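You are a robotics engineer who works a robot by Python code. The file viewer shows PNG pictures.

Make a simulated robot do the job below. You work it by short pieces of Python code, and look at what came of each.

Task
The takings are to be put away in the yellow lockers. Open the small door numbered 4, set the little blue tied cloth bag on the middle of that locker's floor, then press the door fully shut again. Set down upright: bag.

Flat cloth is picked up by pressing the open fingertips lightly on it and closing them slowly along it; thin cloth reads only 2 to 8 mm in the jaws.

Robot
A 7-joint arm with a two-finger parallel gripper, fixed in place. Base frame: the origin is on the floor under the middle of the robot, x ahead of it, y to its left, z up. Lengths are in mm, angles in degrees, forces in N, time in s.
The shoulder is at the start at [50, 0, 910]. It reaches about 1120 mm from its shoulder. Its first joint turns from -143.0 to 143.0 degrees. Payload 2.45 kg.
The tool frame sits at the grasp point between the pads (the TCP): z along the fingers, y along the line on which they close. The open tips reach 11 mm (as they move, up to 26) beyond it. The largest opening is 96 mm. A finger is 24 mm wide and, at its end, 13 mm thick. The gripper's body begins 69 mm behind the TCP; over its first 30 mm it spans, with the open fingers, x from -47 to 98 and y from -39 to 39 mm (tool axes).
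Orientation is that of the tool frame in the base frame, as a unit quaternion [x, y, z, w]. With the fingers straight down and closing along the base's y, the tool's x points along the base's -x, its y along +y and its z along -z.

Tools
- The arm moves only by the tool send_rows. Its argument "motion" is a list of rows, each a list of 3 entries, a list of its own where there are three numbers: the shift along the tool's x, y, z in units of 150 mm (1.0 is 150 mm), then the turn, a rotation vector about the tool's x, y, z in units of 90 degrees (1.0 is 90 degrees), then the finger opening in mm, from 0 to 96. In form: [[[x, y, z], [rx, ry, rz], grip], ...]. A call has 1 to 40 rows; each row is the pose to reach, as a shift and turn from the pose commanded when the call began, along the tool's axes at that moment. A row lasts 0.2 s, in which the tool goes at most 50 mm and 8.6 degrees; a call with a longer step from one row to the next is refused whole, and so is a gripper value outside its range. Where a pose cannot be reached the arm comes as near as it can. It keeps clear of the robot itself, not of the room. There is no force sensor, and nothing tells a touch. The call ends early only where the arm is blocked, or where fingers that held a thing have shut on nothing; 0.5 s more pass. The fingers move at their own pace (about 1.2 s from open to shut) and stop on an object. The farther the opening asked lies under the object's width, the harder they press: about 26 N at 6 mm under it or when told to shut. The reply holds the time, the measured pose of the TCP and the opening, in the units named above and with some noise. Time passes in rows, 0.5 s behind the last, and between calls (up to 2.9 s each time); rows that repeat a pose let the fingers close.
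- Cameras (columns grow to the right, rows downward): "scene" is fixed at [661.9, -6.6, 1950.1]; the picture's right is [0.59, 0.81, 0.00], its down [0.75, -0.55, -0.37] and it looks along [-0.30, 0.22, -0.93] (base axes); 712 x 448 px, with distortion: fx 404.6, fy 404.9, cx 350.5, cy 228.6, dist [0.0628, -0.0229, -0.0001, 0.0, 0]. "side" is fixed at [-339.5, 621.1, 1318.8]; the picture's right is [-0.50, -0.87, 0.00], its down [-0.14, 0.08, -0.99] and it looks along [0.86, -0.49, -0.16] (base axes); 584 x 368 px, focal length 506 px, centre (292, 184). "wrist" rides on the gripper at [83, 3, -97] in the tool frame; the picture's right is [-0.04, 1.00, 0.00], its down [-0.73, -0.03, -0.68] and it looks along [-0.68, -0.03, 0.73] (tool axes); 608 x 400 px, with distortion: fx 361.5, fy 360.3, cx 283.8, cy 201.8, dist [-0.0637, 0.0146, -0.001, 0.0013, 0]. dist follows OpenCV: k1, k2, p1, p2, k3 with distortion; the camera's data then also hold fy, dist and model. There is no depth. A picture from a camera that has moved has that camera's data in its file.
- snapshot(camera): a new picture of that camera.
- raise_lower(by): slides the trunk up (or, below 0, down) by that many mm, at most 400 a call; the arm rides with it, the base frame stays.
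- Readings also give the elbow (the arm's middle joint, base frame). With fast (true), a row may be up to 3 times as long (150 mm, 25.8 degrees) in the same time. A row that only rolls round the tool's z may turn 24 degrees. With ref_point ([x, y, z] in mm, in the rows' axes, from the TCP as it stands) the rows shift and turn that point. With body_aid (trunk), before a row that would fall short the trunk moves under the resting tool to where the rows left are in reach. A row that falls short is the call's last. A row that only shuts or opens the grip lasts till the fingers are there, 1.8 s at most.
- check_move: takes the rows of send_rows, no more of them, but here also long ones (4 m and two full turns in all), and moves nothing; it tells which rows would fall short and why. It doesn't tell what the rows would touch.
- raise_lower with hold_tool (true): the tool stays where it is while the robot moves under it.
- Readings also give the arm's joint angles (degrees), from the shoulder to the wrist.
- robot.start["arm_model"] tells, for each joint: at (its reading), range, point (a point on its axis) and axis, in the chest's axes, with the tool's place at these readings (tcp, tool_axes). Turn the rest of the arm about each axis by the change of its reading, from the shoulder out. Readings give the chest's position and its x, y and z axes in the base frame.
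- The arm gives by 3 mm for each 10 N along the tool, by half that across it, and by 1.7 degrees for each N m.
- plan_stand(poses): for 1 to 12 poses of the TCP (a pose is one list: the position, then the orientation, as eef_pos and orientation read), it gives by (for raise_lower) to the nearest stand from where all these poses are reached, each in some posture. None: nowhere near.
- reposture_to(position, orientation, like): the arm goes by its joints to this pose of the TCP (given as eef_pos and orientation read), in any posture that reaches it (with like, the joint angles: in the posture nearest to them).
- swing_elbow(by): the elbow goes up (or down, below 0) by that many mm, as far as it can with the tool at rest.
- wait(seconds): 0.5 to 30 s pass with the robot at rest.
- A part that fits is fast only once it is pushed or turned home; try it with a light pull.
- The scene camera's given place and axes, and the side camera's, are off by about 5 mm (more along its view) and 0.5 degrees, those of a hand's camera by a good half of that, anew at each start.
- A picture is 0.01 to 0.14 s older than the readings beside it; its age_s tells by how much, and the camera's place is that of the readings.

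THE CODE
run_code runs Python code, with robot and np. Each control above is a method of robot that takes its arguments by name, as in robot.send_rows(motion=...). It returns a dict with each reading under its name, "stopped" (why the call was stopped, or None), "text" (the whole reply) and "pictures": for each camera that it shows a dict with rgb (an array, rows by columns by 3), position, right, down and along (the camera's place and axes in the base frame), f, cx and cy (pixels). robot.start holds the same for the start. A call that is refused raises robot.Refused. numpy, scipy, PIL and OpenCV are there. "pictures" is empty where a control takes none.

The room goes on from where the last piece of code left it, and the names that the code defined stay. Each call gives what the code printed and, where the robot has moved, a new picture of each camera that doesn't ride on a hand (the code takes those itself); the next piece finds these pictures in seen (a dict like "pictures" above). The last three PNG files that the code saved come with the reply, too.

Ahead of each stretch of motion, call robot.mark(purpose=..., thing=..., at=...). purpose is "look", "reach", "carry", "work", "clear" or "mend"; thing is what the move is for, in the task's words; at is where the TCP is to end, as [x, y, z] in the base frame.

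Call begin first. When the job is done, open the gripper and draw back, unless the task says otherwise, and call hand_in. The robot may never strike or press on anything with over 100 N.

Request:
begin()

```text
The code runs in /workdir/runs/start0.
time_s: 0.0
eef_pos: [156.2, 473.4, 1249.3]
orientation: [0.0, 1.0, 0.0, 0.0]
finger_gap: 95.8
joint angles: [-73.0, 7.9, -2.1, 9.9, 4.2, 38.9, 76.6]
elbow: [106.5, 251.7, 1471.3]
trunk travel left (down, up): [-570.0, 70.0]
chest position: [0.3, 0.4, 994.6]
chest axes: [[1.0, 0.0, 0.0], [0.0, 1.0, -0.0003], [0.0, 0.0003, 1.0]]
at 0 s; pictures: scene, side
```

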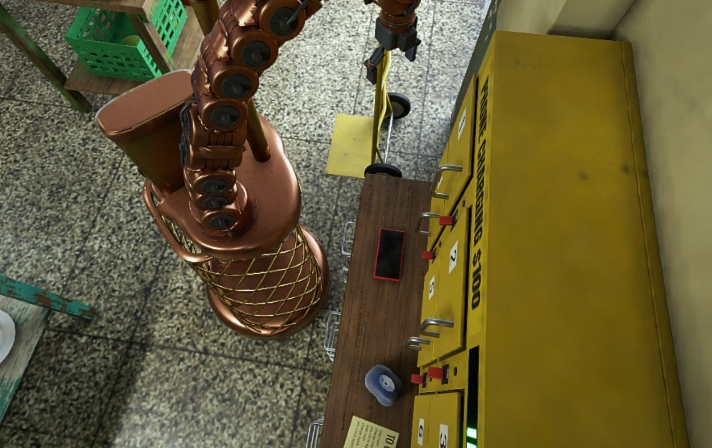

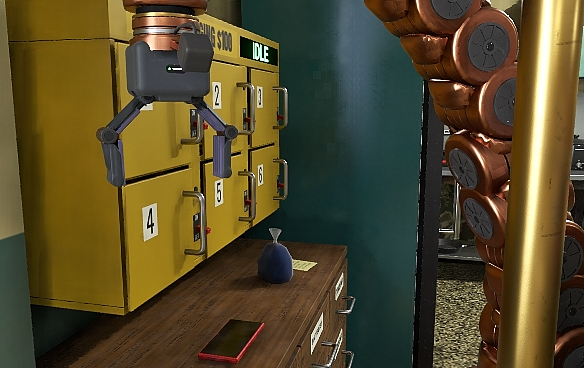

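```python
import numpy as np, cv2, json
from PIL import Image
print({k:(v if k!='pictures' else None) for k,v in robot.start.items()})
P={}
for c in ['scene','side','wrist']:
    r=robot.snapshot(camera=c)
    p=r['pictures'][c]; P[c]=p
    print(c,{k:v for k,v in p.items() if k!='rgb'})
    im=Image.fromarray(p['rgb']); im=im.resize((im.width*2,im.height*2),Image.LANCZOS); im.save(c+'0.png')
```

```text
{'stopped': None, 'text': 'time_s: 0.0\neef_pos: [156.2, 473.4, 1249.3]\norientation: [0.0, 1.0, 0.0, 0.0]\nfinger_gap: 95.8\njoint angles: [-73.0, 7.9, -2.1, 9.9, 4.2, 38.9, 76.6]\nelbow: [106.5, 251.7, 1471.3]\ntrunk travel left (down, up): [-570.0, 70.0]\nchest position: [0.3, 0.4, 994.6]\nchest axes: [[1.0, 0.0, 0.0], [0.0, 1.0, -0.0003], [0.0, 0.0003, 1.0]]', 'time_s': 0.0, 'eef_pos': [156.2, 473.4, 1249.3], 'orientation': [0.0, 1.0, 0.0, 0.0], 'finger_gap': 95.8, 'joint angles': [-73.0, 7.9, -2.1, 9.9, 4.2, 38.9, 76.6], 'elbow': [106.5, 251.7, 1471.3], 'trunk travel left (down, up)': [-570.0, 70.0], 'chest position': [0.3, 0.4, 994.6], 'chest axes': [[1.0, 0.0, 0.0], [0.0, 1.0, -0.0003], [0.0, 0.0003, 1.0]], 'pictures': None, 'arm_model': {'at': [-73.04, 7.89, -2.07, 9.91, 4.25, 38.85, 76.6], 'range': [[-141.0, 141.0], [-24.0, 37.0], [-36.0, 36.0], [-17.0, 37.0], [-164.0, 164.0], [-39.0, 39.0], [-172.0, 172.0]], 'point': [[50.0, -0.2, -84.9], [58.4, 27.0, 136.2], [72.3, 81.2, 263.8], [103.7, 249.5, 477.2], [118.1, 310.2, 508.4], [156.8, 472.8, 466.9], [156.8, 472.8, 406.9]], 'axis': [[0.0, 0.0003, -1.0], [-2.8695, 0.8751, 0.0004], [0.5343, 1.7523, -0.8026], [-3.8499, 1.0528, -0.2643], [0.2072, 0.8701, 0.4472], [-2.9184, 0.6949, 0.0004], [-0.0001, 0.0001, -1.0]], 'slides': [False, False, False, False, False, False, False], 'tcp': [156.8, 472.8, 255.3], 'tool_axes':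 [[-1.0, -0.0002, 0.0001], [-0.0002, 1.0, 0.0001], [-0.0001, 0.0001, -1.0]]}}
scene {'position': array([ 661.9,   -6.6, 1950.1]), 'right': array([0.5893, 0.8079, 0.    ]), 'down': array([ 0.7492, -0.5465, -0.3743]), 'along': array([-0.3024,  0.2205, -0.9273]), 'f': 404.6, 'cx': 350.5, 'cy': 228.6, 'fy': 404.9, 'dist': array([ 0.0628, -0.0229, -0.0001,  0.    ,  0.    ]), 'model': 'radial', 'age_s': 0.133}
side {'position': array([-339.5,  621.1, 1318.8]), 'right': array([-0.4991, -0.8666,  0.    ]), 'down': array([-0.1383,  0.0796, -0.9872]), 'along': array([ 0.8555, -0.4927, -0.1595]), 'f': 505.5, 'cx': 292.0, 'cy': 184.0, 'age_s': 0.107}
wrist {'position': array([  72.3,  477.4, 1346.8]), 'right': array([ 3.950e-02,  9.992e-01, -9.000e-04]), 'down': array([ 0.7334, -0.0283,  0.6792]), 'along': array([ 0.6786, -0.0275, -0.734 ]), 'f': 361.5, 'cx': 283.8, 'cy': 201.8, 'fy': 360.3, 'dist': array([-0.0637,  0.0146, -0.001 ,  0.0013,  0.    ]), 'model': 'radial', 'age_s': 0.118}
at 0 s; pictures: scene0.png, side0.png, wrist0.png
```

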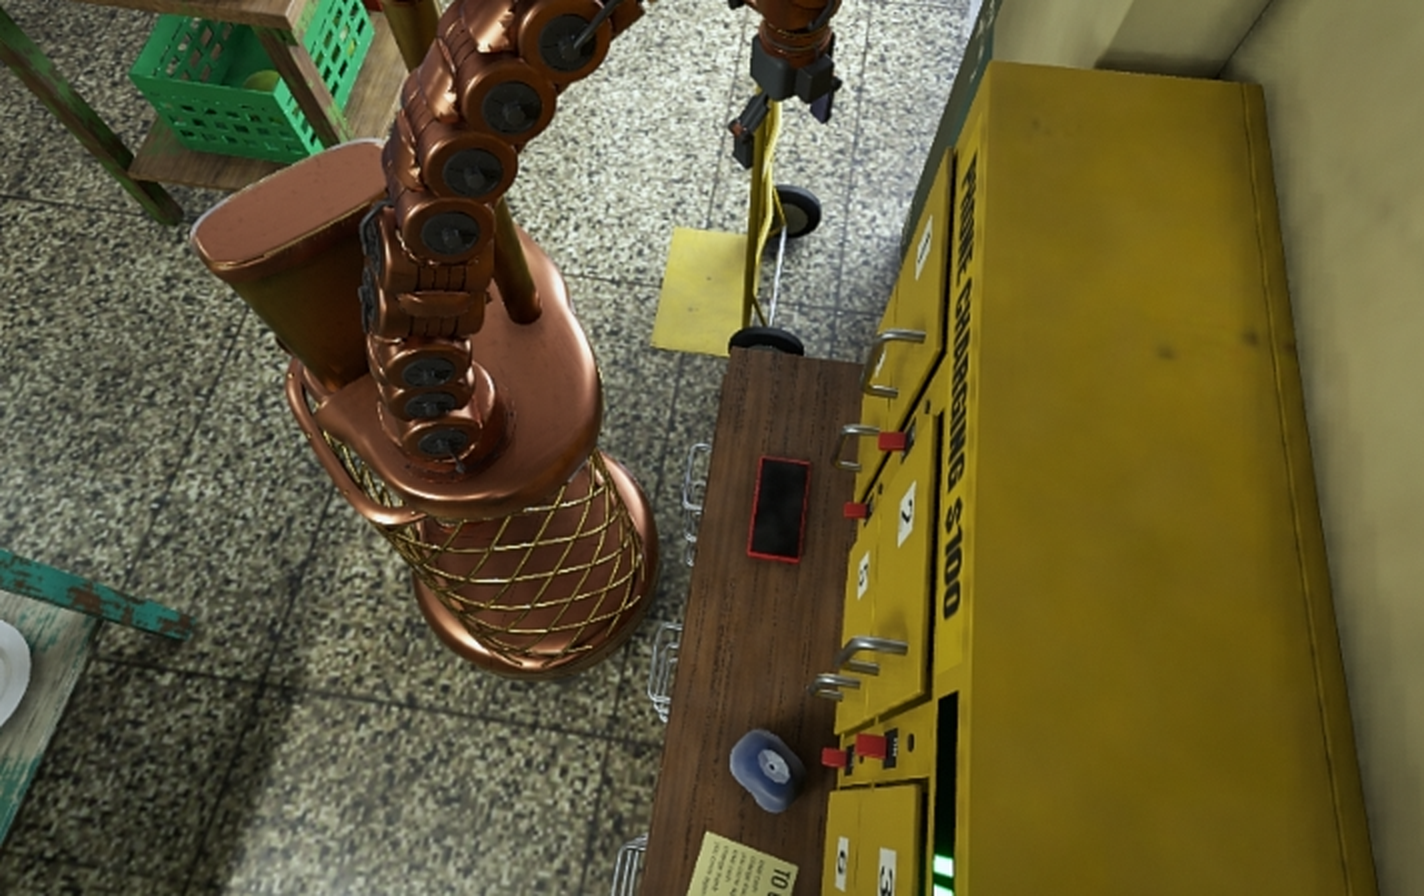

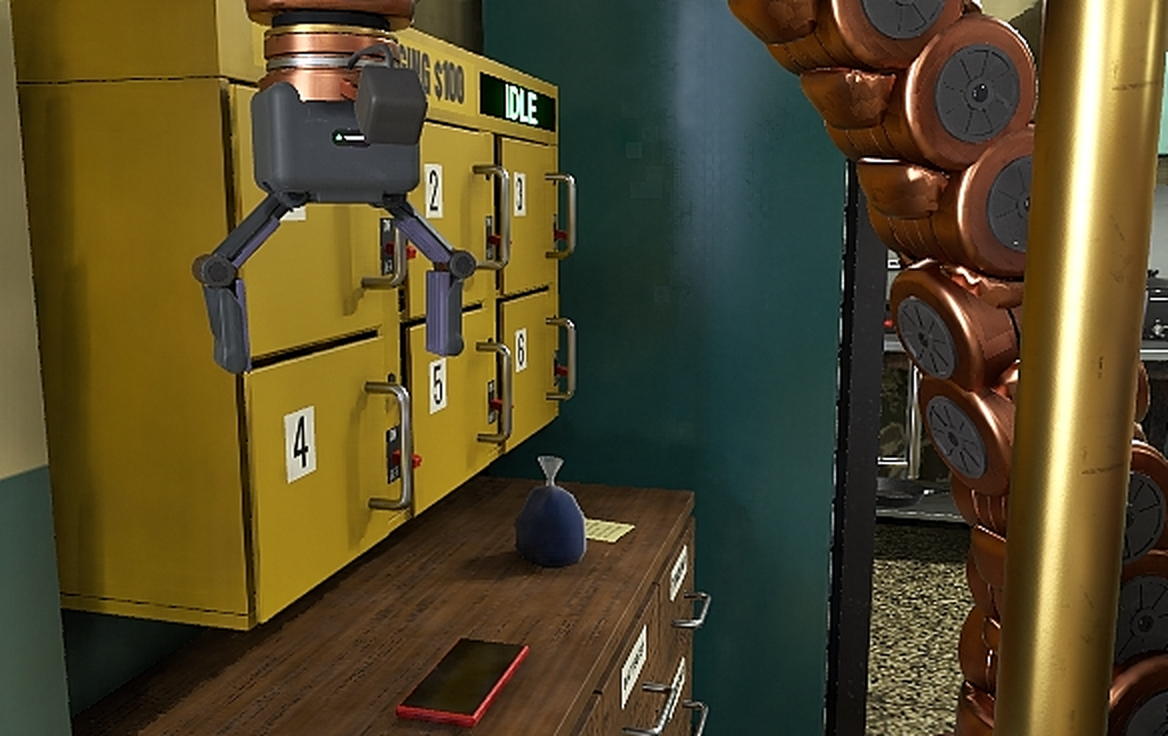

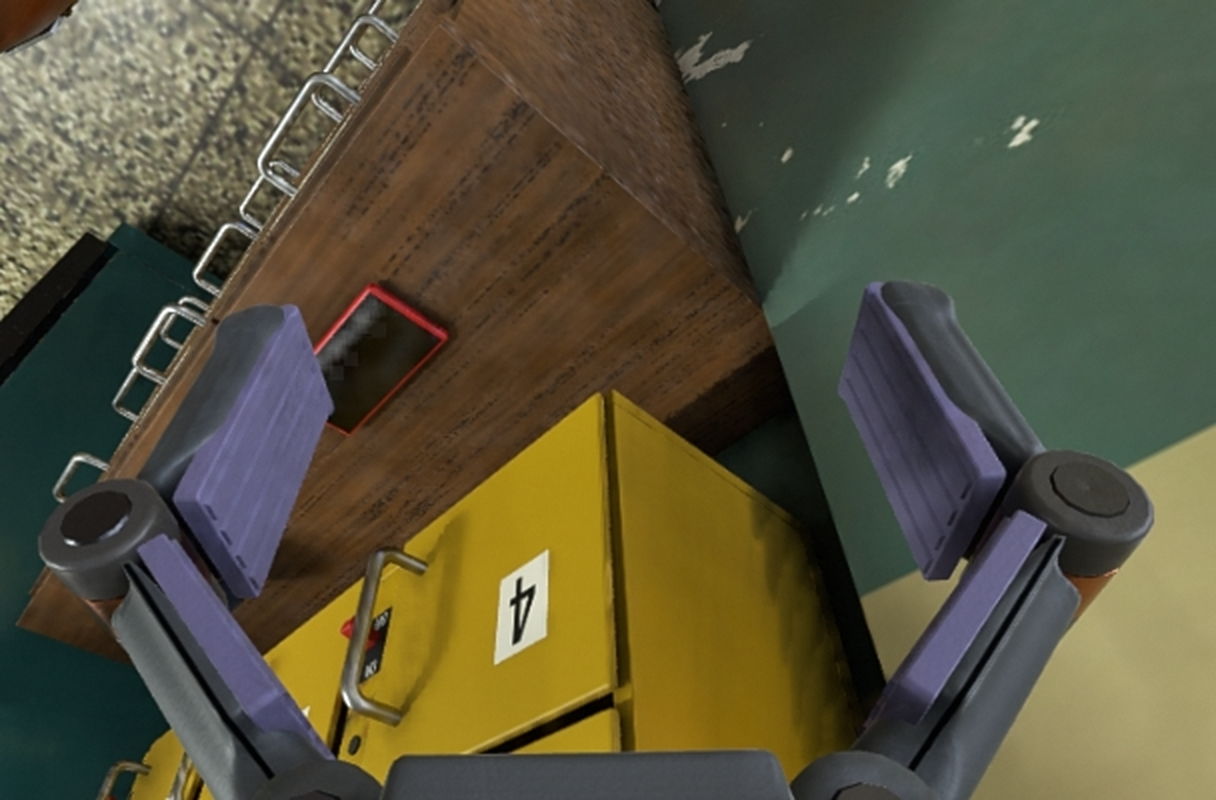

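```python
from scipy.spatial.transform import Rotation as Rot
from PIL import ImageDraw
def K(p): return np.array([[p['f'],0,p['cx']],[0,p.get('fy',p['f']),p['cy']],[0,0,1.]])
def D(p): return np.array(p.get('dist',np.zeros(5)),float)
def RC(p): return np.array([p['right'],p['down'],p['along']],float)
def ray(p,uv):
    n=cv2.undistortPoints(np.array([[uv]],float),K(p),D(p))[0,0]
    d=RC(p).T@np.array([n[0],n[1],1]); return np.array(p['position'],float),d/np.linalg.norm(d)
def proj(p,X):
    X=np.atleast_2d(np.array(X,float)); Y=(X-p['position'])@RC(p).T
    uv,_=cv2.projectPoints(Y,np.zeros(3),np.zeros(3),K(p),D(p)); return uv[:,0,:]
def tri(*obs):
    A=np.zeros((3,3));b=np.zeros(3);rs=[]
    for p,uv in obs:
        o,d=ray(p,uv);M=np.eye(3)-np.outer(d,d);A+=M;b+=M@o;rs.append((o,M))
    X=np.linalg.solve(A,b); return X.round(1),[round(float(np.linalg.norm(M@(X-o))),1) for o,M in rs]
def onplane(p,uv,n,x0):
    o,d=ray(p,uv); n=np.array(n,float); return o+d*((np.array(x0)-o)@n)/(d@n)
def crop(p,box,s,name,pts=None,step=10):
    x0,y0,x1,y1=box
    im=Image.fromarray(p['rgb']).crop(box).resize(((x1-x0)*s,(y1-y0)*s),Image.BICUBIC)
    d=ImageDraw.Draw(im)
    for x in range((x0//step+1)*step,x1,step):
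        X=(x-x0+.5)*s; d.line([X,0,X,6],fill=(255,255,255)); d.text((X-8,8),str(x),fill=(0,255,255))
    for y in range((y0//step+1)*step,y1,step):
        Y=(y-y0+.5)*s; d.line([0,Y,6,Y],fill=(255,255,255)); d.text((8,Y-5),str(y),fill=(0,255,255))
    if pts is not None:
        for u,v in pts:
            X=(u-x0+.5)*s;Y=(v-y0+.5)*s; d.ellipse([X-2,Y-2,X+2,Y+2],fill=(255,0,255))
    im.save(name)
crop(P['side'],(100,150,240,330),6,'a.png')
crop(P['wrist'],(150,180,330,400),5,'b.png')
crop(P['scene'],(390,60,510,280),5,'c.png')
```

```text
at 0 s; pictures: a.png, b.png, c.png
```

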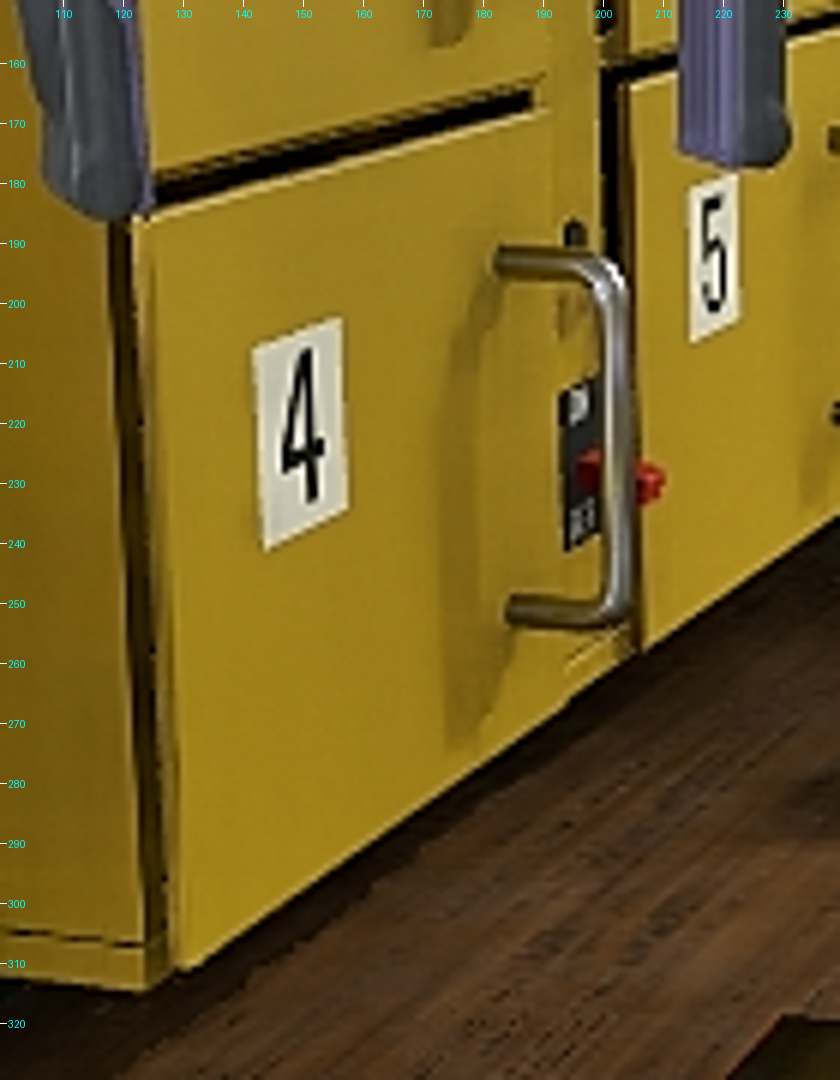

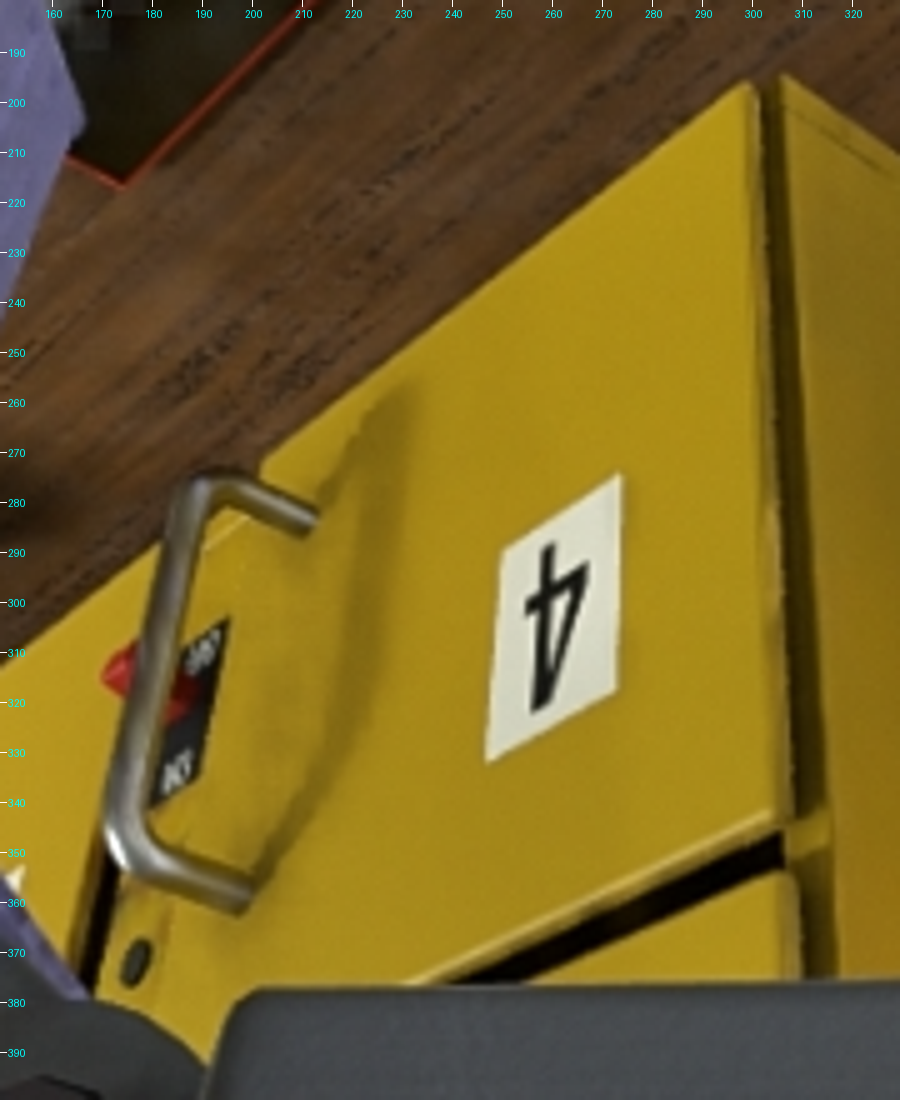

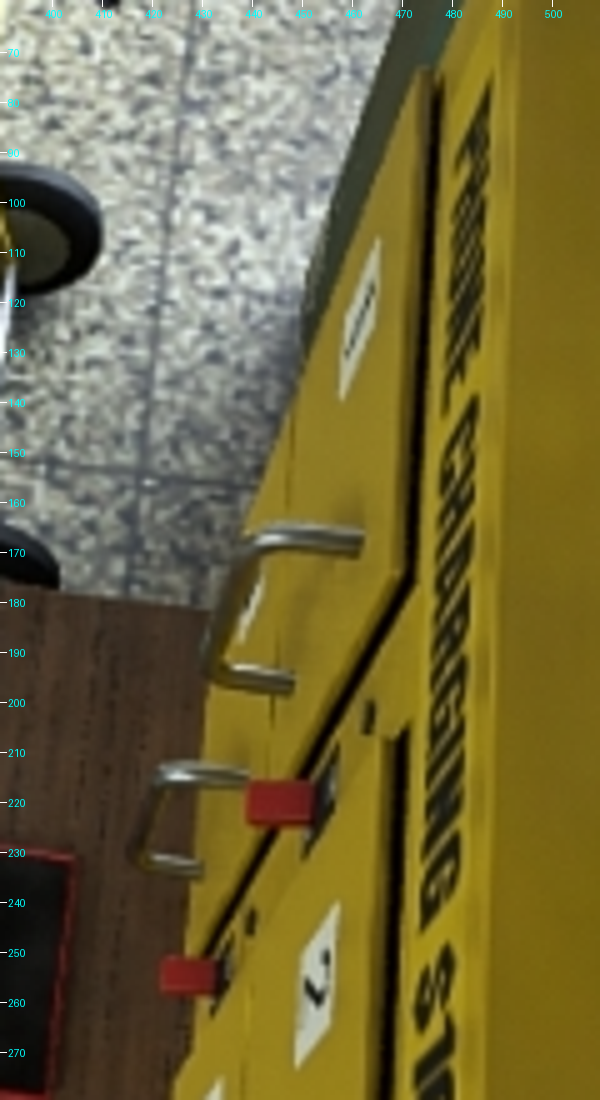

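```python
S,W,C=P['side'],P['wrist'],P['scene']
pts={
'lab TL':[(S,(141.3,207.7)),(W,(246.5,332))],
'lab TR':[(S,(156.3,202.2)),(W,(246.5,332))],
'lab TL2':[(S,(141.3,207.7)),(W,(273,317.3))],
'lab BL':[(S,(143.6,241.3)),(W,(273.7,274))],
'lab BR':[(S,(157.7,234)),(W,(249.7,289.7))],
'door BL':[(S,(130,311.5)),(W,(298.7,196))],
'door TL':[(S,(124.5,186)),(W,(303,341.5))],
'h top root':[(S,(182.5,193)),(W,(199,359.5))],
'h bot root':[(S,(184.3,251)),(W,(212,284)),(C,(429.7,233.3))],
'h top corner':[(S,(201,195.5)),(W,(175.5,350)),(C,(422.5,214.8))],
'h bot corner':[(S,(202.2,251)),(W,(189.5,277)),(C,(418,231))],
'body BL':[(S,(123.5,314.5)),(W,(305.7,194))],
'switch':[(S,(208.5,230)),(W,(171.5,314)),(C,(422,254.3))],
'bag tuft':[(S,(275.3,229.5)),(C,(386.3,383))],
}
for k,v in pts.items(): print(k,tri(*v))
crop(P['side'],(240,215,330,300),10,'a.png')
crop(P['scene'],(350,350,430,420),10,'b.png')
crop(P['side'],(0,0,300,368),3,'c.png',step=20)
```

```text
lab TL (array([ 456.8,  428.1, 1151.9]), [9.0, 9.0])
lab TR (array([ 415. ,  424.9, 1169.7]), [0.9, 0.9])
lab TL2 (array([ 387.1,  453.8, 1169.2]), [0.7, 0.7])
lab BL (array([ 385.3,  453.4, 1119.7]), [0.8, 0.8])
lab BR (array([ 412.8,  425.2, 1120.5]), [0.7, 0.7])
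door BL (array([ 357.5,  483. , 1028.6]), [0.5, 0.5])
door TL (array([ 359.9,  481.1, 1207.3]), [0.8, 0.8])
h top root (array([ 488.6,  360.2, 1166.4]), [0.6, 0.6])
h bot root (array([ 492.5,  356.2, 1058.8]), [4.4, 4.3, 6.7])
h top corner (array([ 471.7,  330.8, 1160.8]), [2.2, 5.2, 7.3])
h bot corner (array([ 471.4,  332.3, 1062. ]), [2.6, 2.1, 2.6])
body BL (array([ 357.1,  491.7, 1026.2]), [0.1, 0.1])
switch (array([ 526.2,  297.6, 1083.9]), [3.3, 2.0, 5.3])
bag tuft (array([ 691.6,   69.7, 1020.2]), [2.9, 2.9])
at 0 s; pictures: a.png, b.png, c.png
```

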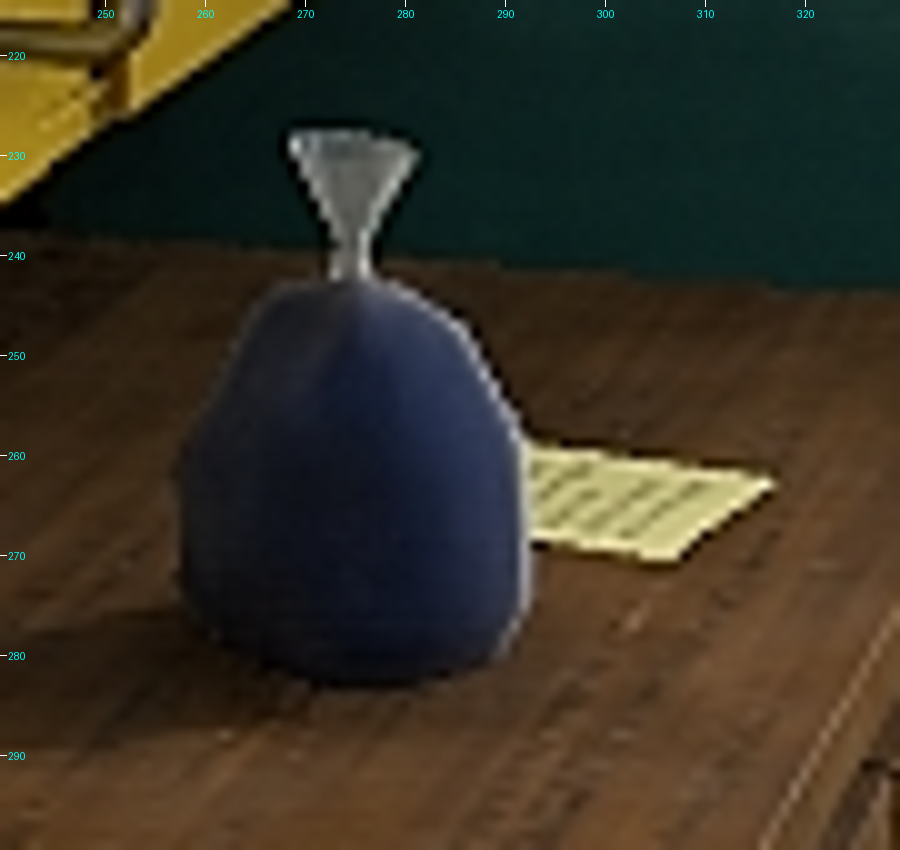

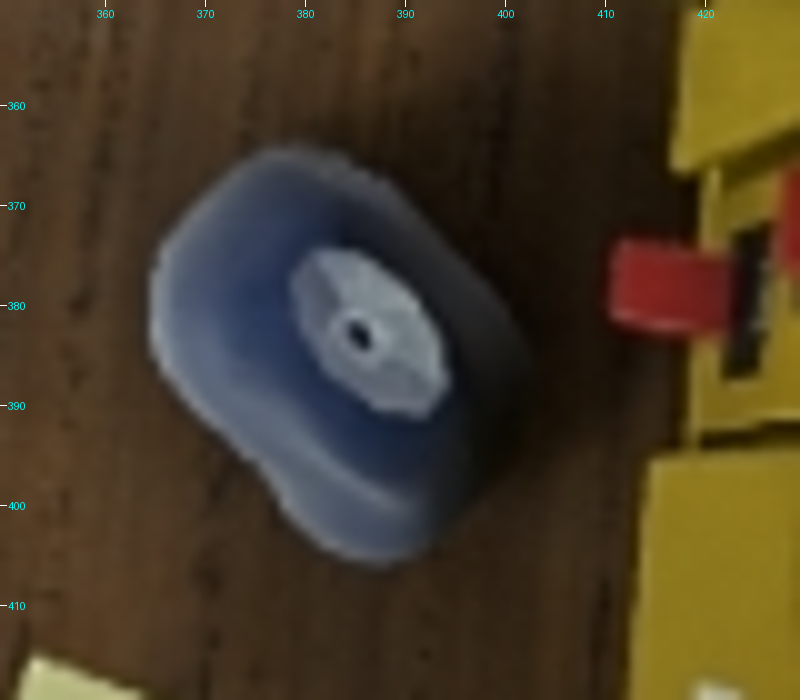

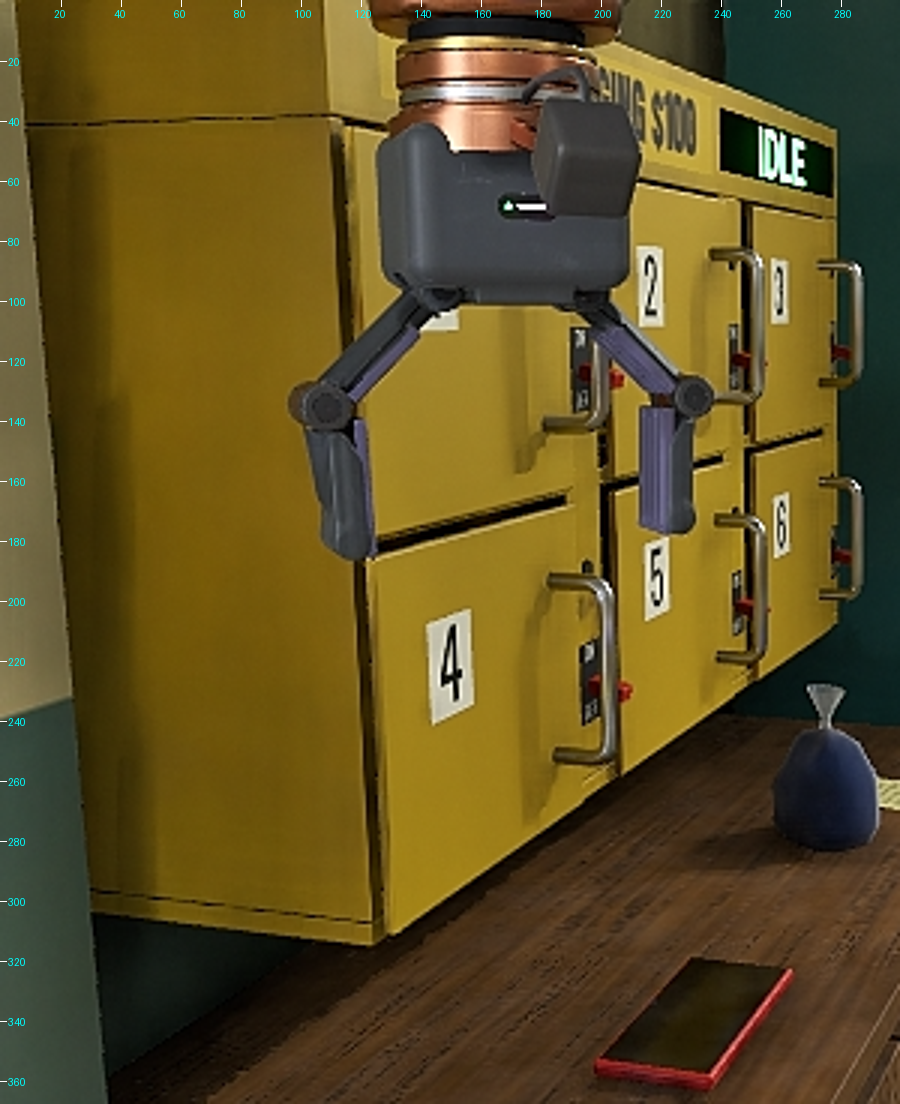

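```python
Z=[0,0,1]
def hz(p,uv,z): return onplane(p,uv,Z,[0,0,z]).round(1)
def ang(a,b): d=b-a; return np.degrees(np.arctan2(d[1],d[0])),np.linalg.norm(d)
print('wrist bottom edge',hz(W,(298.7,196),1028.6),hz(W,(202,271.8),1028.6),ang(hz(W,(298.7,196),1028.6),hz(W,(202,271.8),1028.6)))
print('side bottom edge',ang(hz(S,(130,311.5),1028.6),hz(S,(278,208),1028.6)),hz(S,(278,208),1028.6))
print('side body',hz(S,(123.5,314.5),1026.2),hz(S,(30.5,304),1026.2),ang(hz(S,(123.5,314.5),1026.2),hz(S,(30.5,304),1026.2)))
print('phone',tri((S,(198.5,353)),(W,(224.5,168)),(C,(404.5,230.5))), tri((S,(236,358.5)),(W,(186,143)),(C,(381,228.5))), tri((S,(230.5,319)),(W,(174.5,217)),(C,(399,280.5))))
crop(P['scene'],(400,290,500,448),6,'a.png')
crop(P['scene'],(470,10,712,448),2,'b.png',step=20)
crop(P['wrist'],(280,120,470,400),4,'c.png')
```

```text
wrist bottom edge [ 357.8  483.4 1028.6] [ 502.9  339.3 1028.6] (np.float64(-44.80188260317175), np.float64(204.49650363759272))
side bottom edge (np.float64(-44.92781812776277), np.float64(729.6640665402127)) [ 873.7  -32.7 1028.6]
side body [ 356.9  491.7 1026.2] [ 463.5  602.2 1026.2] (np.float64(46.02915480430599), np.float64(153.53765010576402))
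phone (array([413. , 365.8, 903.5]), [5.9, 7.3, 5.2]) (array([368.3, 316.5, 900.8]), [6.7, 7.2, 4.4]) (array([516.4, 263.1, 902.3]), [4.2, 4.3, 4.0])
at 0 s; pictures: a.png, b.png, c.png
```

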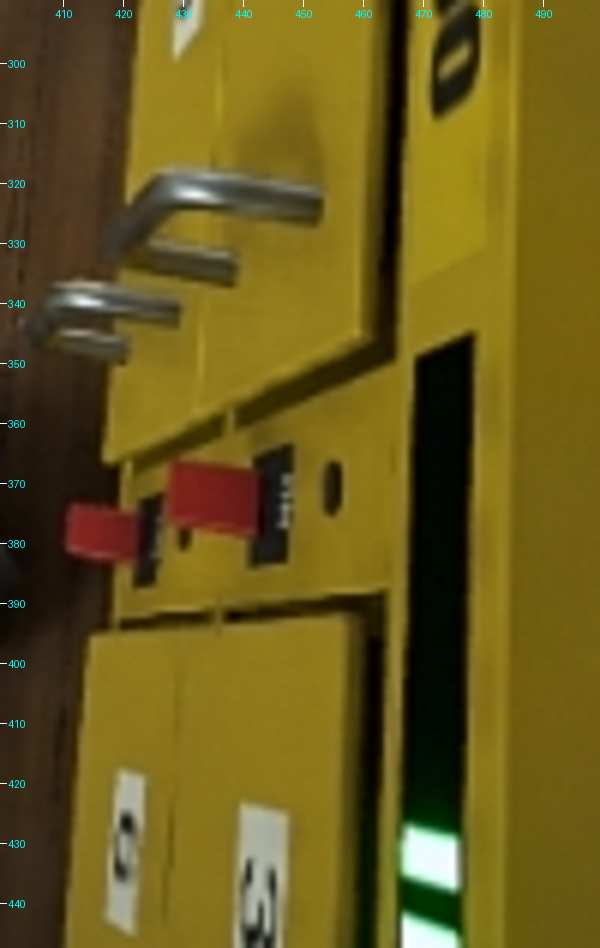

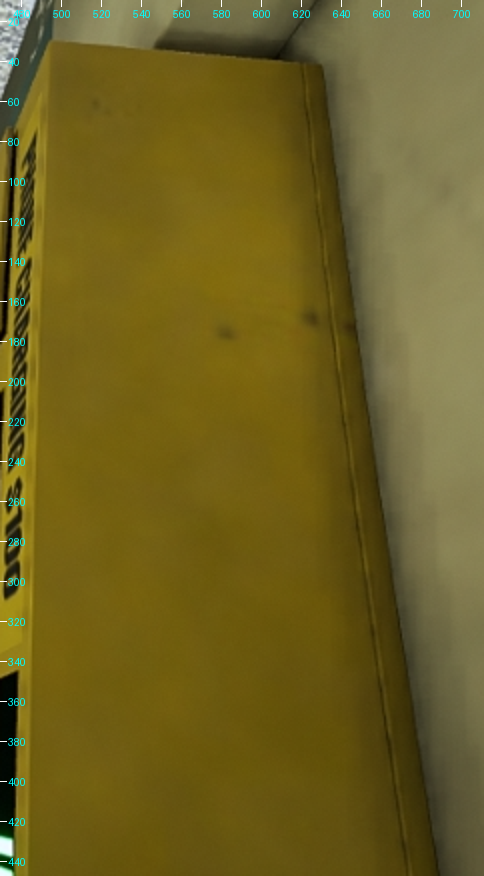

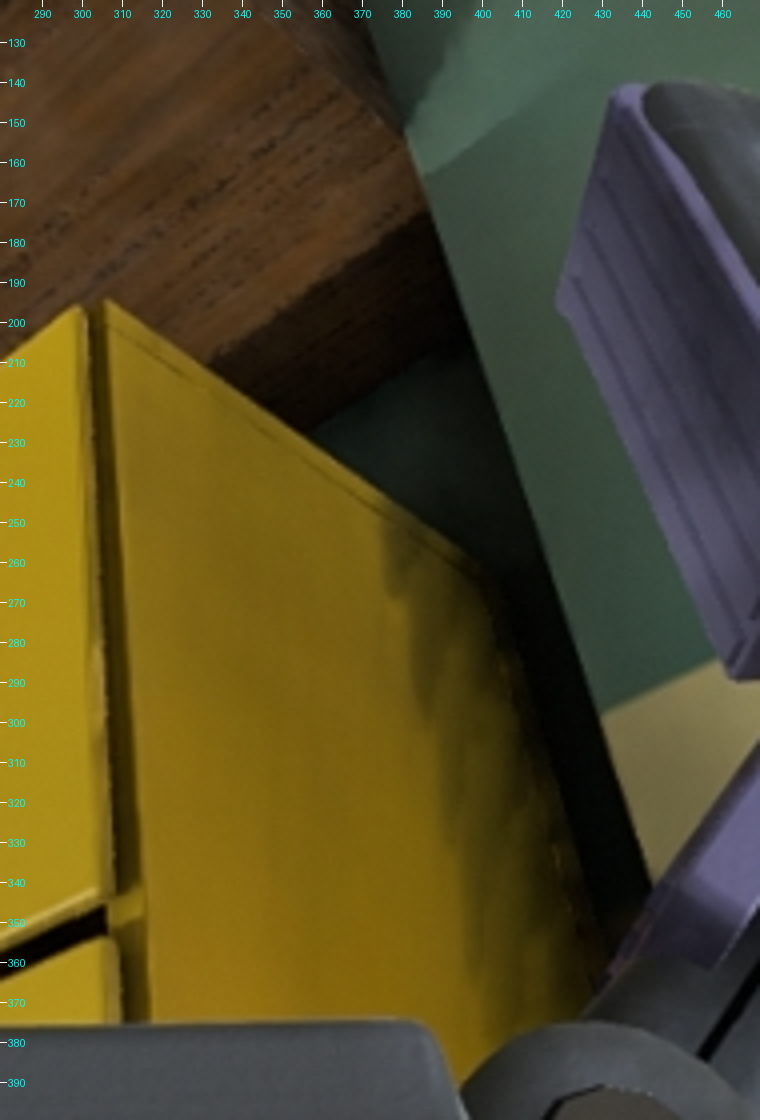

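```python
th=np.radians(-44.6)
O=np.array([357.6,483.0,0]); U=np.array([np.cos(th),np.sin(th),0]); V=np.array([-np.sin(th),np.cos(th),0]); ZZ=np.array([0,0,1.])
L=np.array([U,V,ZZ])
def toL(X): return ((np.array(X)-O)@L.T).round(1)
def toB(x): return O+np.array(x,float)@L
for k,v in pts.items(): print(k,toL(tri(*v)[0]), toL(tri(*v[:2])[0]))
def pv(p,uv,v): return toL(onplane(p,uv,V,toB([0,v,0])))
def pu(p,uv,u): return toL(onplane(p,uv,U,toB([u,0,0])))
def pz(p,uv,z): return toL(onplane(p,uv,ZZ,[0,0,z]))
print('door TR side',pv(S,(191,167.5),0),'door BR wrist',pv(W,(202,271.8),0), 'door5 TL',pv(S,(204.5,163.5),0))
print('body back bottom wrist',pz(W,(401,262),1026))
print('top front-left scene',pu(C,(494.5,31),-6),pv(C,(494.5,31),8))
for z in (1450,1465):
  print(z,[pz(C,q,z) for q in [(494.5,31),(621,42),(630,42),(484,440),(673,440),(688,440)]])
print('pier',tri((S,(23.5,232)),(W,(430,298.5))),toL(tri((S,(23.5,232)),(W,(430,298.5)))[0]))
zp=tri((S,(23.5,232)),(W,(430,298.5)))[0][2]
print('pier line',pz(W,(430,298.5),zp),pz(W,(606,213),zp),pz(S,(0,239.5),zp))
print('cab',[pz(C,q,893) for q in [(365,174),(430,181),(322,440)]],[pz(W,q,893) for q in [(223,13),(380,152),(9,312)]],pz(S,(346.5,246),893))
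print('bag',[pz(C,q,930) for q in [(378,364),(364.5,381),(386,406),(403,385),(377,397),(391,371)]])
print('bag side',[pu(S,q,528) for q in [(268.5,228),(281,229.5),(274.5,242),(257.3,265),(292.7,265),(275,283)]],pu(S,(276,283),490))
print('robot',toL([50,0,910]),toL(robot.start['eef_pos']))
```

```text
lab TL [ 109.2   30.6 1151.9] [ 109.2   30.6 1151.9]
lab TR [ 8.1700e+01 -1.1000e+00  1.1697e+03] [ 8.1700e+01 -1.1000e+00  1.1697e+03]
lab TL2 [ 4.1500e+01 -1.0000e-01  1.1692e+03] [ 4.1500e+01 -1.0000e-01  1.1692e+03]
lab BL [  40.5   -1.6 1119.7] [  40.5   -1.6 1119.7]
lab BR [  79.9   -2.4 1120.5] [  79.9   -2.4 1120.5]
door BL [-1.0000e-01 -1.0000e-01  1.0286e+03] [-1.0000e-01 -1.0000e-01  1.0286e+03]
door TL [3.0000e+00 3.0000e-01 1.2073e+03] [3.0000e+00 3.0000e-01 1.2073e+03]
h top root [ 179.5    4.5 1166.4] [ 179.5    4.5 1166.4]
h bot root [ 185.1    4.4 1058.8] [ 1.6950e+02 -3.0000e-01  1.0673e+03]
h top corner [ 188.1  -28.3 1160.8] [ 185.9  -25.6 1162.2]
h bot corner [ 186.8  -27.4 1062. ] [ 175.6  -31.3 1067.8]
body BL [  -6.5    5.8 1026.2] [  -6.5    5.8 1026.2]
switch [ 250.2  -13.6 1083.9] [ 244.7  -13.3 1086.5]
bag tuft [ 528.   -59.8 1020.2] [ 528.   -59.8 1020.2]
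door TR side [ 207.     0.  1206.8] door BR wrist [ 204.9   -0.  1028.1] door5 TL [ 263.2   -0.  1207.3]
body back bottom wrist [  -5.7  200.3 1026. ]
top front-left scene [  -6.    12.8 1457.8] [  12.2    8.  1473.7]
1450 [array([ -15. ,   15.1, 1450. ]), array([ -16.2,  210.7, 1450. ]), array([ -17.9,  224.3, 1450. ]), array([ 583.5,   14.7, 1450. ]), array([ 550.7,  212. , 1450. ]), array([ 548.2,  227.5, 1450. ])]
1465 [array([   2.3,   10.6, 1465. ]), array([1.100e+00, 2.004e+02, 1.465e+03]), array([-5.000e-01,  2.136e+02,  1.465e+03]), array([ 582.8,   10.2, 1465. ]), array([ 551. ,  201.6, 1465. ]), array([ 548.5,  216.6, 1465. ])]
pier (array([ 382. ,  606. , 1155.1]), [1.7, 1.7]) [ -69.   104.7 1155.1]
pier line [ -68.6  107.9 1155.1] [-227.5  108.  1155.1] [-109.4  100.4 1155.1]
cab [array([ -41. , -181.2,  893. ]), array([-45.7,  11.4, 893. ]), array([ 666. , -185.5,  893. ])] [array([ -63. , -176.9,  893. ]), array([-63.8, 116.5, 893. ]), array([ 865.5, -179.5,  893. ])] [ 868.8 -177.8  893. ]
bag [array([487.2, -79.7, 930. ]), array([ 529.1, -106.5,  930. ]), array([573.9, -50.9, 930. ]), array([524.1, -16.6, 930. ]), array([558.5, -73.5, 930. ]), array([498. , -47.5, 930. ])]
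bag side [array([ 528. ,  -39.8, 1022.8]), array([ 528. ,  -70.8, 1021.2]), array([528. , -54.6, 989.4]), array([528. , -10.6, 928.6]), array([528. , -99.5, 936. ]), array([528. , -55.2, 887. ])] [490.  -69.1 901.9]
robot [ 120.1 -559.9  910. ] [-136.7 -148.2 1249.3]
at 0 s; pictures: none, as the robot has not moved
```

```python
np.set_printoptions(suppress=True,precision=2,linewidth=160)
def avg(c,n=6):
    ps=[robot.snapshot(camera=c)['pictures'][c] for _ in range(n)]
    p=dict(ps[-1]); p['rgb']=np.mean([q['rgb'].astype(float) for q in ps],0).round().astype(np.uint8)
    for k in ['position','right','down','along']: p[k]=np.mean([q[k] for q in ps],0)
    return p
S0,C0,W0=avg('side'),avg('scene'),avg('wrist')
R0=Rot.from_quat(robot.start['orientation']).as_matrix(); p0=np.array(robot.start['eef_pos'])
tp=np.array([[0,0,0],[83,3,-97],[0,48,11],[0,-48,11],[0,0,-69],[-47,39,-69],[-47,-39,-69],[47,39,-69],[47,-39,-69],[98,0,-99],[0,0,-151.6]])
crop(S0,(85,0,250,195),6,'a.png',proj(S0,p0+tp@R0.T))
crop(C0,(340,0,440,100),10,'b.png',proj(C0,p0+tp@R0.T))
print(proj(S0,p0+tp@R0.T),proj(C0,p0+tp@R0.T))
```

```text
[[173.16 172.35]
 [195.01  68.76]
 [124.55 187.1 ]
 [218.25 179.58]
 [170.53 102.8 ]
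 [119.57 102.78]
 [192.9  102.75]
 [142.09 102.87]
 [225.99 102.83]
 [204.72  65.29]
 [167.22  15.38]] [[390.91  57.92]
 [371.62  -5.25]
 [407.14  51.8 ]
 [373.43  71.82]
 [394.11  31.89]
 [423.37  37.3 ]
 [393.3   55.12]
 [394.88   9.72]
 [365.26  26.44]
 [366.1   -9.86]
 [398.68  -5.34]]
at 0 s; pictures: a.png, b.png
```

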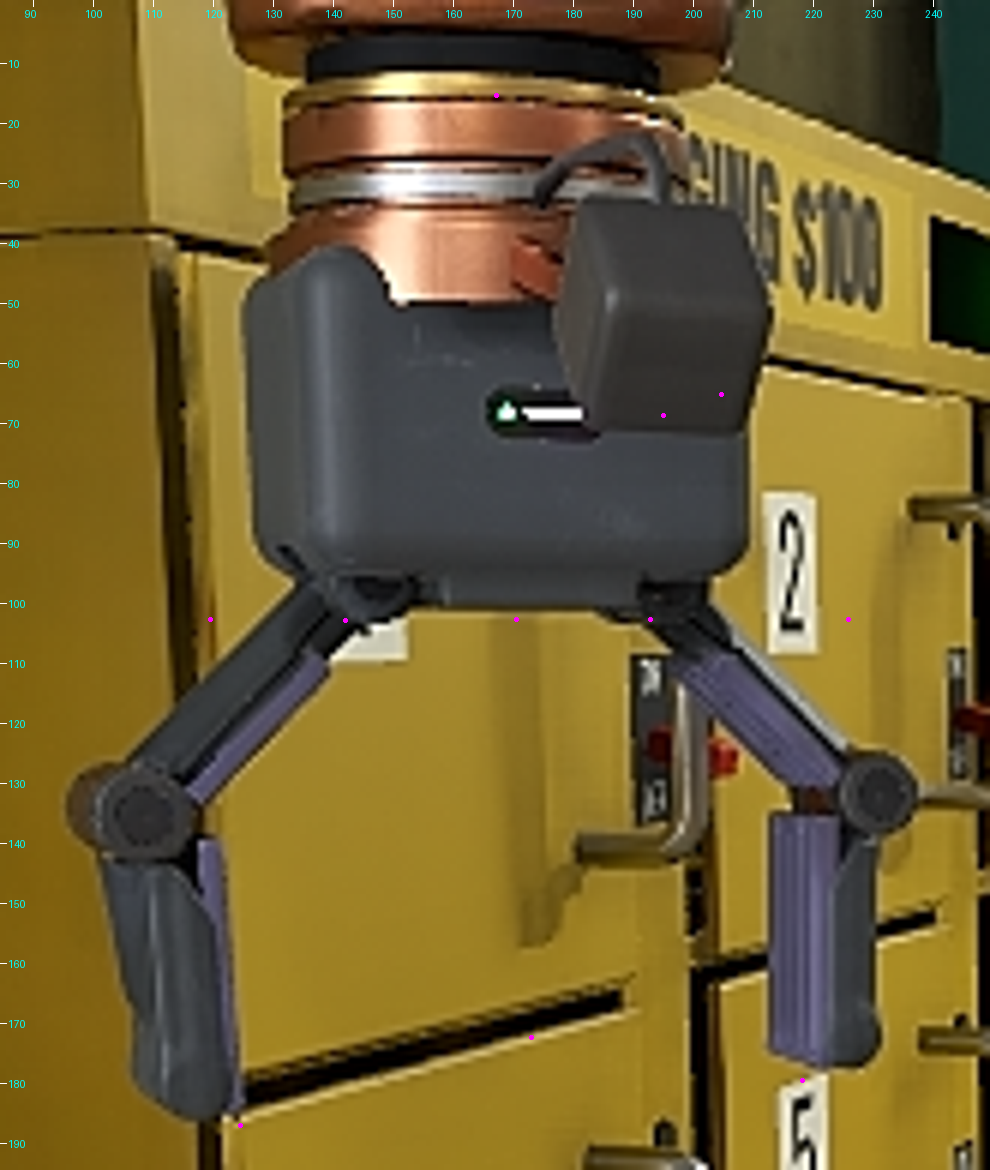

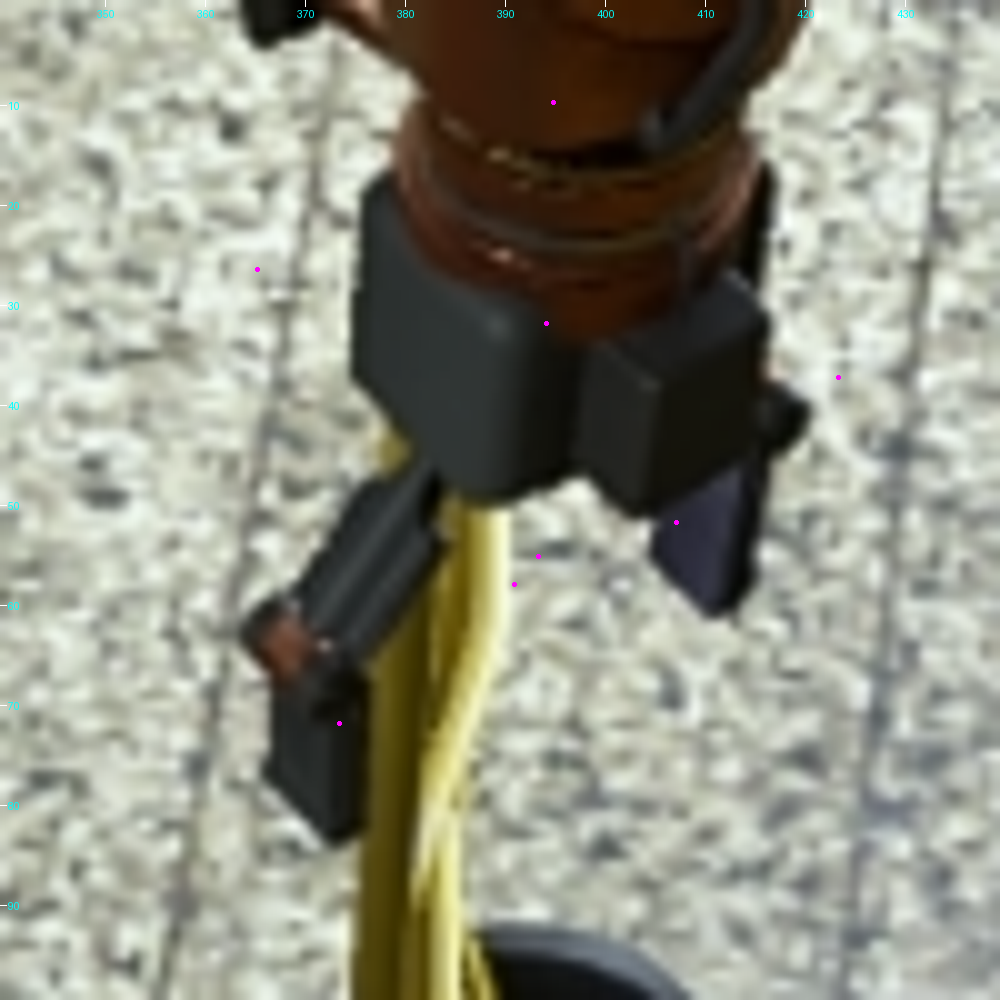

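```python
from scipy.optimize import least_squares
def Rv(a,deg): return Rot.from_rotvec(np.array(a,float)*np.radians(deg)).as_matrix()
def Rz(d): c,s=np.cos(np.radians(d)),np.sin(np.radians(d)); return np.array([[c,-s,0],[s,c,0],[0,0,1.]])
def Ry(d): c,s=np.cos(np.radians(d)),np.sin(np.radians(d)); return np.array([[c,0,s],[0,1,0],[-s,0,c]])
def Rx(d): c,s=np.cos(np.radians(d)),np.sin(np.radians(d)); return np.array([[1,0,0],[0,c,-s],[0,s,c]])
sg=69.75
def fk(q,cz):
    R=Rz(-q[0]); p=np.array([50,0,cz-0.3]); ch=[p-[0,0,85],p.copy()]
    for i in range(3): R=R@Ry(q[1]); p=p+R[:,2]*sg; ch.append(p)
    for i in range(2): R=R@Rx(q[2]); p=p+R[:,2]*sg; ch.append(p)
    for i in range(4): R=R@Ry(q[3]); p=p+R[:,2]*sg; ch.append(p)
    R=R@Rz(q[4]); p=p+R[:,2]*62; ch.append(p)
    for i in range(3): R=R@Ry(q[5]); p=p+R[:,2]*(sg if i<2 else 60); ch.append(p)
    R=R@Rz(q[6]); p=p+R[:,2]*151.6; ch.append(p)
    return p,R,np.array(ch)
am=robot.start['arm_model']
p,R,ch=fk(am['at'],0); print(p,R,ch,sep='\n')

obs={k:v for k,v in pts.items() if k!='lab TL'}
obs['ph1']=[(S,(198.5,353)),(W,(224.5,168)),(C,(404.5,230.5))]
obs['ph2']=[(S,(236,358.5)),(W,(186,143)),(C,(381,228.5))]
obs['ph3']=[(S,(230.5,319)),(W,(174.5,217)),(C,(399,280.5))]
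obs['h5 top root']=[(S,(237.8,173)),(C,(429,341.5))]
obs['h5 bot root']=[(S,(238.3,218.3)),(C,(420.5,347.7))]
obs['h2 top root']=[(S,(236,84.3)),(C,(452.7,323.5))]
obs['h1 bot root']=[(S,(180.5,140.5)),(C,(448,196.3))]
obs['cab FL']=[(W,(223,13)),(C,(365,174))]
obs['cab FR']=[(W,(9,312)),(S,(346.5,246))]
obs['pier']=[(S,(23.5,232)),(W,(430,298.5))]
known=[(S,(123,184.5),[0,48,11]),(S,(217.5,176.3),[0,-48,11]),(S,(165,11),[0,0,-153]),(C,(373,78.5),[0,-48,11]),(C,(407.5,58),[0,48,11])]
def adj(p,x):
    q=dict(p); Rr=Rot.from_rotvec(np.radians(x[3:])).as_matrix()
    q['position']=p['position']+x[:3]
    for k in['right','down','along']: q[k]=Rr@p[k]
    return q
names=list(obs); X0=np.array([tri(*obs[k])[0] for k in names])
def res(x):
    cams={id(S):adj(S,x[:6]),id(C):adj(C,x[6:12]),id(W):adj(W,x[12:18])}
    r=[x[:3]/4,x[3:6]/.4,x[6:9]/4,x[9:12]/.4,x[12:15]/2.2,x[15:18]/.22]
    X=x[18:].reshape(-1,3)
    for k,Xk in zip(names,X):
        for p,uv in obs[k]: r.append((proj(cams[id(p)],Xk)[0]-uv)/(1.5 if 'corner' in k or k in('switch','bag tuft') else 0.7))
    for p,uv,t in known: r.append((proj(cams[id(p)],p0+R0@np.array(t))[0]-uv)/1.2)
    return np.concatenate(r)
sol=least_squares(res,np.r_[np.zeros(18),X0.ravel()],loss='soft_l1')
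print(sol.x[:18].reshape(3,6),sol.cost)
for k,Xk in zip(names,sol.x[18:].reshape(-1,3)): print(k,Xk,toL(Xk))
Sa,Ca,Wa=adj(S0,sol.x[:6]),adj(C0,sol.x[6:12]),adj(W,sol.x[12:18])
```

```text
[156.85 473.66 255.38]
[[-1. -0. -0.]
 [-0.  1.  0.]
 [ 0.  0. -1.]]
[[ 50.     0.   -85.3 ]
 [ 50.     0.    -0.3 ]
 [ 52.79   9.16  68.79]
 [ 58.33  27.3  135.91]
 [ 66.49  54.09 199.79]
 [ 72.25  81.59 263.63]
 [ 75.58 109.77 327.35]
 [ 82.07 148.05 385.29]
 [ 91.52 195.28 435.74]
 [103.65 250.06 477.18]
 [118.1  310.74 508.38]
 [130.95 364.69 536.12]
 [146.73 430.99 521.29]
 [156.86 473.57 466.98]
 [156.86 473.6  406.98]
 [156.85 473.66 255.38]]
[[-2.67  0.73 -2.27  0.17 -0.01 -0.16]
 [-1.43  2.2   0.19  0.47  0.52  0.07]
 [ 2.4  -3.56 -4.04 -0.05  0.02 -0.01]] 14.507543154760004
lab TR [ 418.31  421.62 1165.38] [  86.3   -1.1 1165.4]
lab TL2 [ 390.75  450.56 1164.79] [  46.4    0.2 1164.8]
lab BL [ 389.43  450.19 1114.67] [  45.7   -1.  1114.7]
lab BR [ 416.75  421.83 1115.6 ] [  85.1   -2.  1115.6]
door BL [ 362.27  480.   1022.28] [   5.4    1.1 1022.3]
door TL [ 363.49  478.09 1203.08] [   7.6    0.6 1203.1]
h top root [ 491.37  356.74 1162.2 ] [ 183.9    4.  1162.2]
h bot root [ 481.38  360.   1062.37] [ 174.5   -0.7 1062.4]
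h top corner [ 461.41  335.4  1162.89] [ 177.5  -32.2 1162.9]
h bot corner [ 460.02  335.6  1065.52] [ 176.4  -33.  1065.5]
body BL [ 361.69  488.7  1019.84] [  -1.1    6.9 1019.8]
switch [ 515.14  301.6  1086.91] [ 239.5  -18.5 1086.9]
bag tuft [ 679.86   76.59 1019.46] [ 514.8  -63.1 1019.5]
ph1 [401.56 369.8  911.19] [110.8 -49.7 911.2]
ph2 [357.14 321.51 908.82] [ 113.1 -115.3  908.8]
ph3 [504.54 268.2  908.11] [255.4 -49.8 908.1]
h5 top root [ 667.37  174.29 1162.33] [ 437.3   -2.3 1162.3]
h5 bot root [ 667.52  174.88 1060.55] [ 437.    -1.8 1060.6]
h2 top root [ 666.45  175.01 1353.28] [ 436.2   -2.4 1353.3]
h1 bot root [ 481.29  359.43 1252.91] [ 174.8   -1.1 1252.9]
cab FL [189.12 398.05 894.81] [ -60.3 -178.8  894.8]
cab FR [ 858.7  -264.66  884.1 ] [ 881.8 -180.5  884.1]
pier [ 387.25  604.24 1150.3 ] [ -64.   107.1 1150.3]
at 0 s; pictures: none, as the robot has not moved
```

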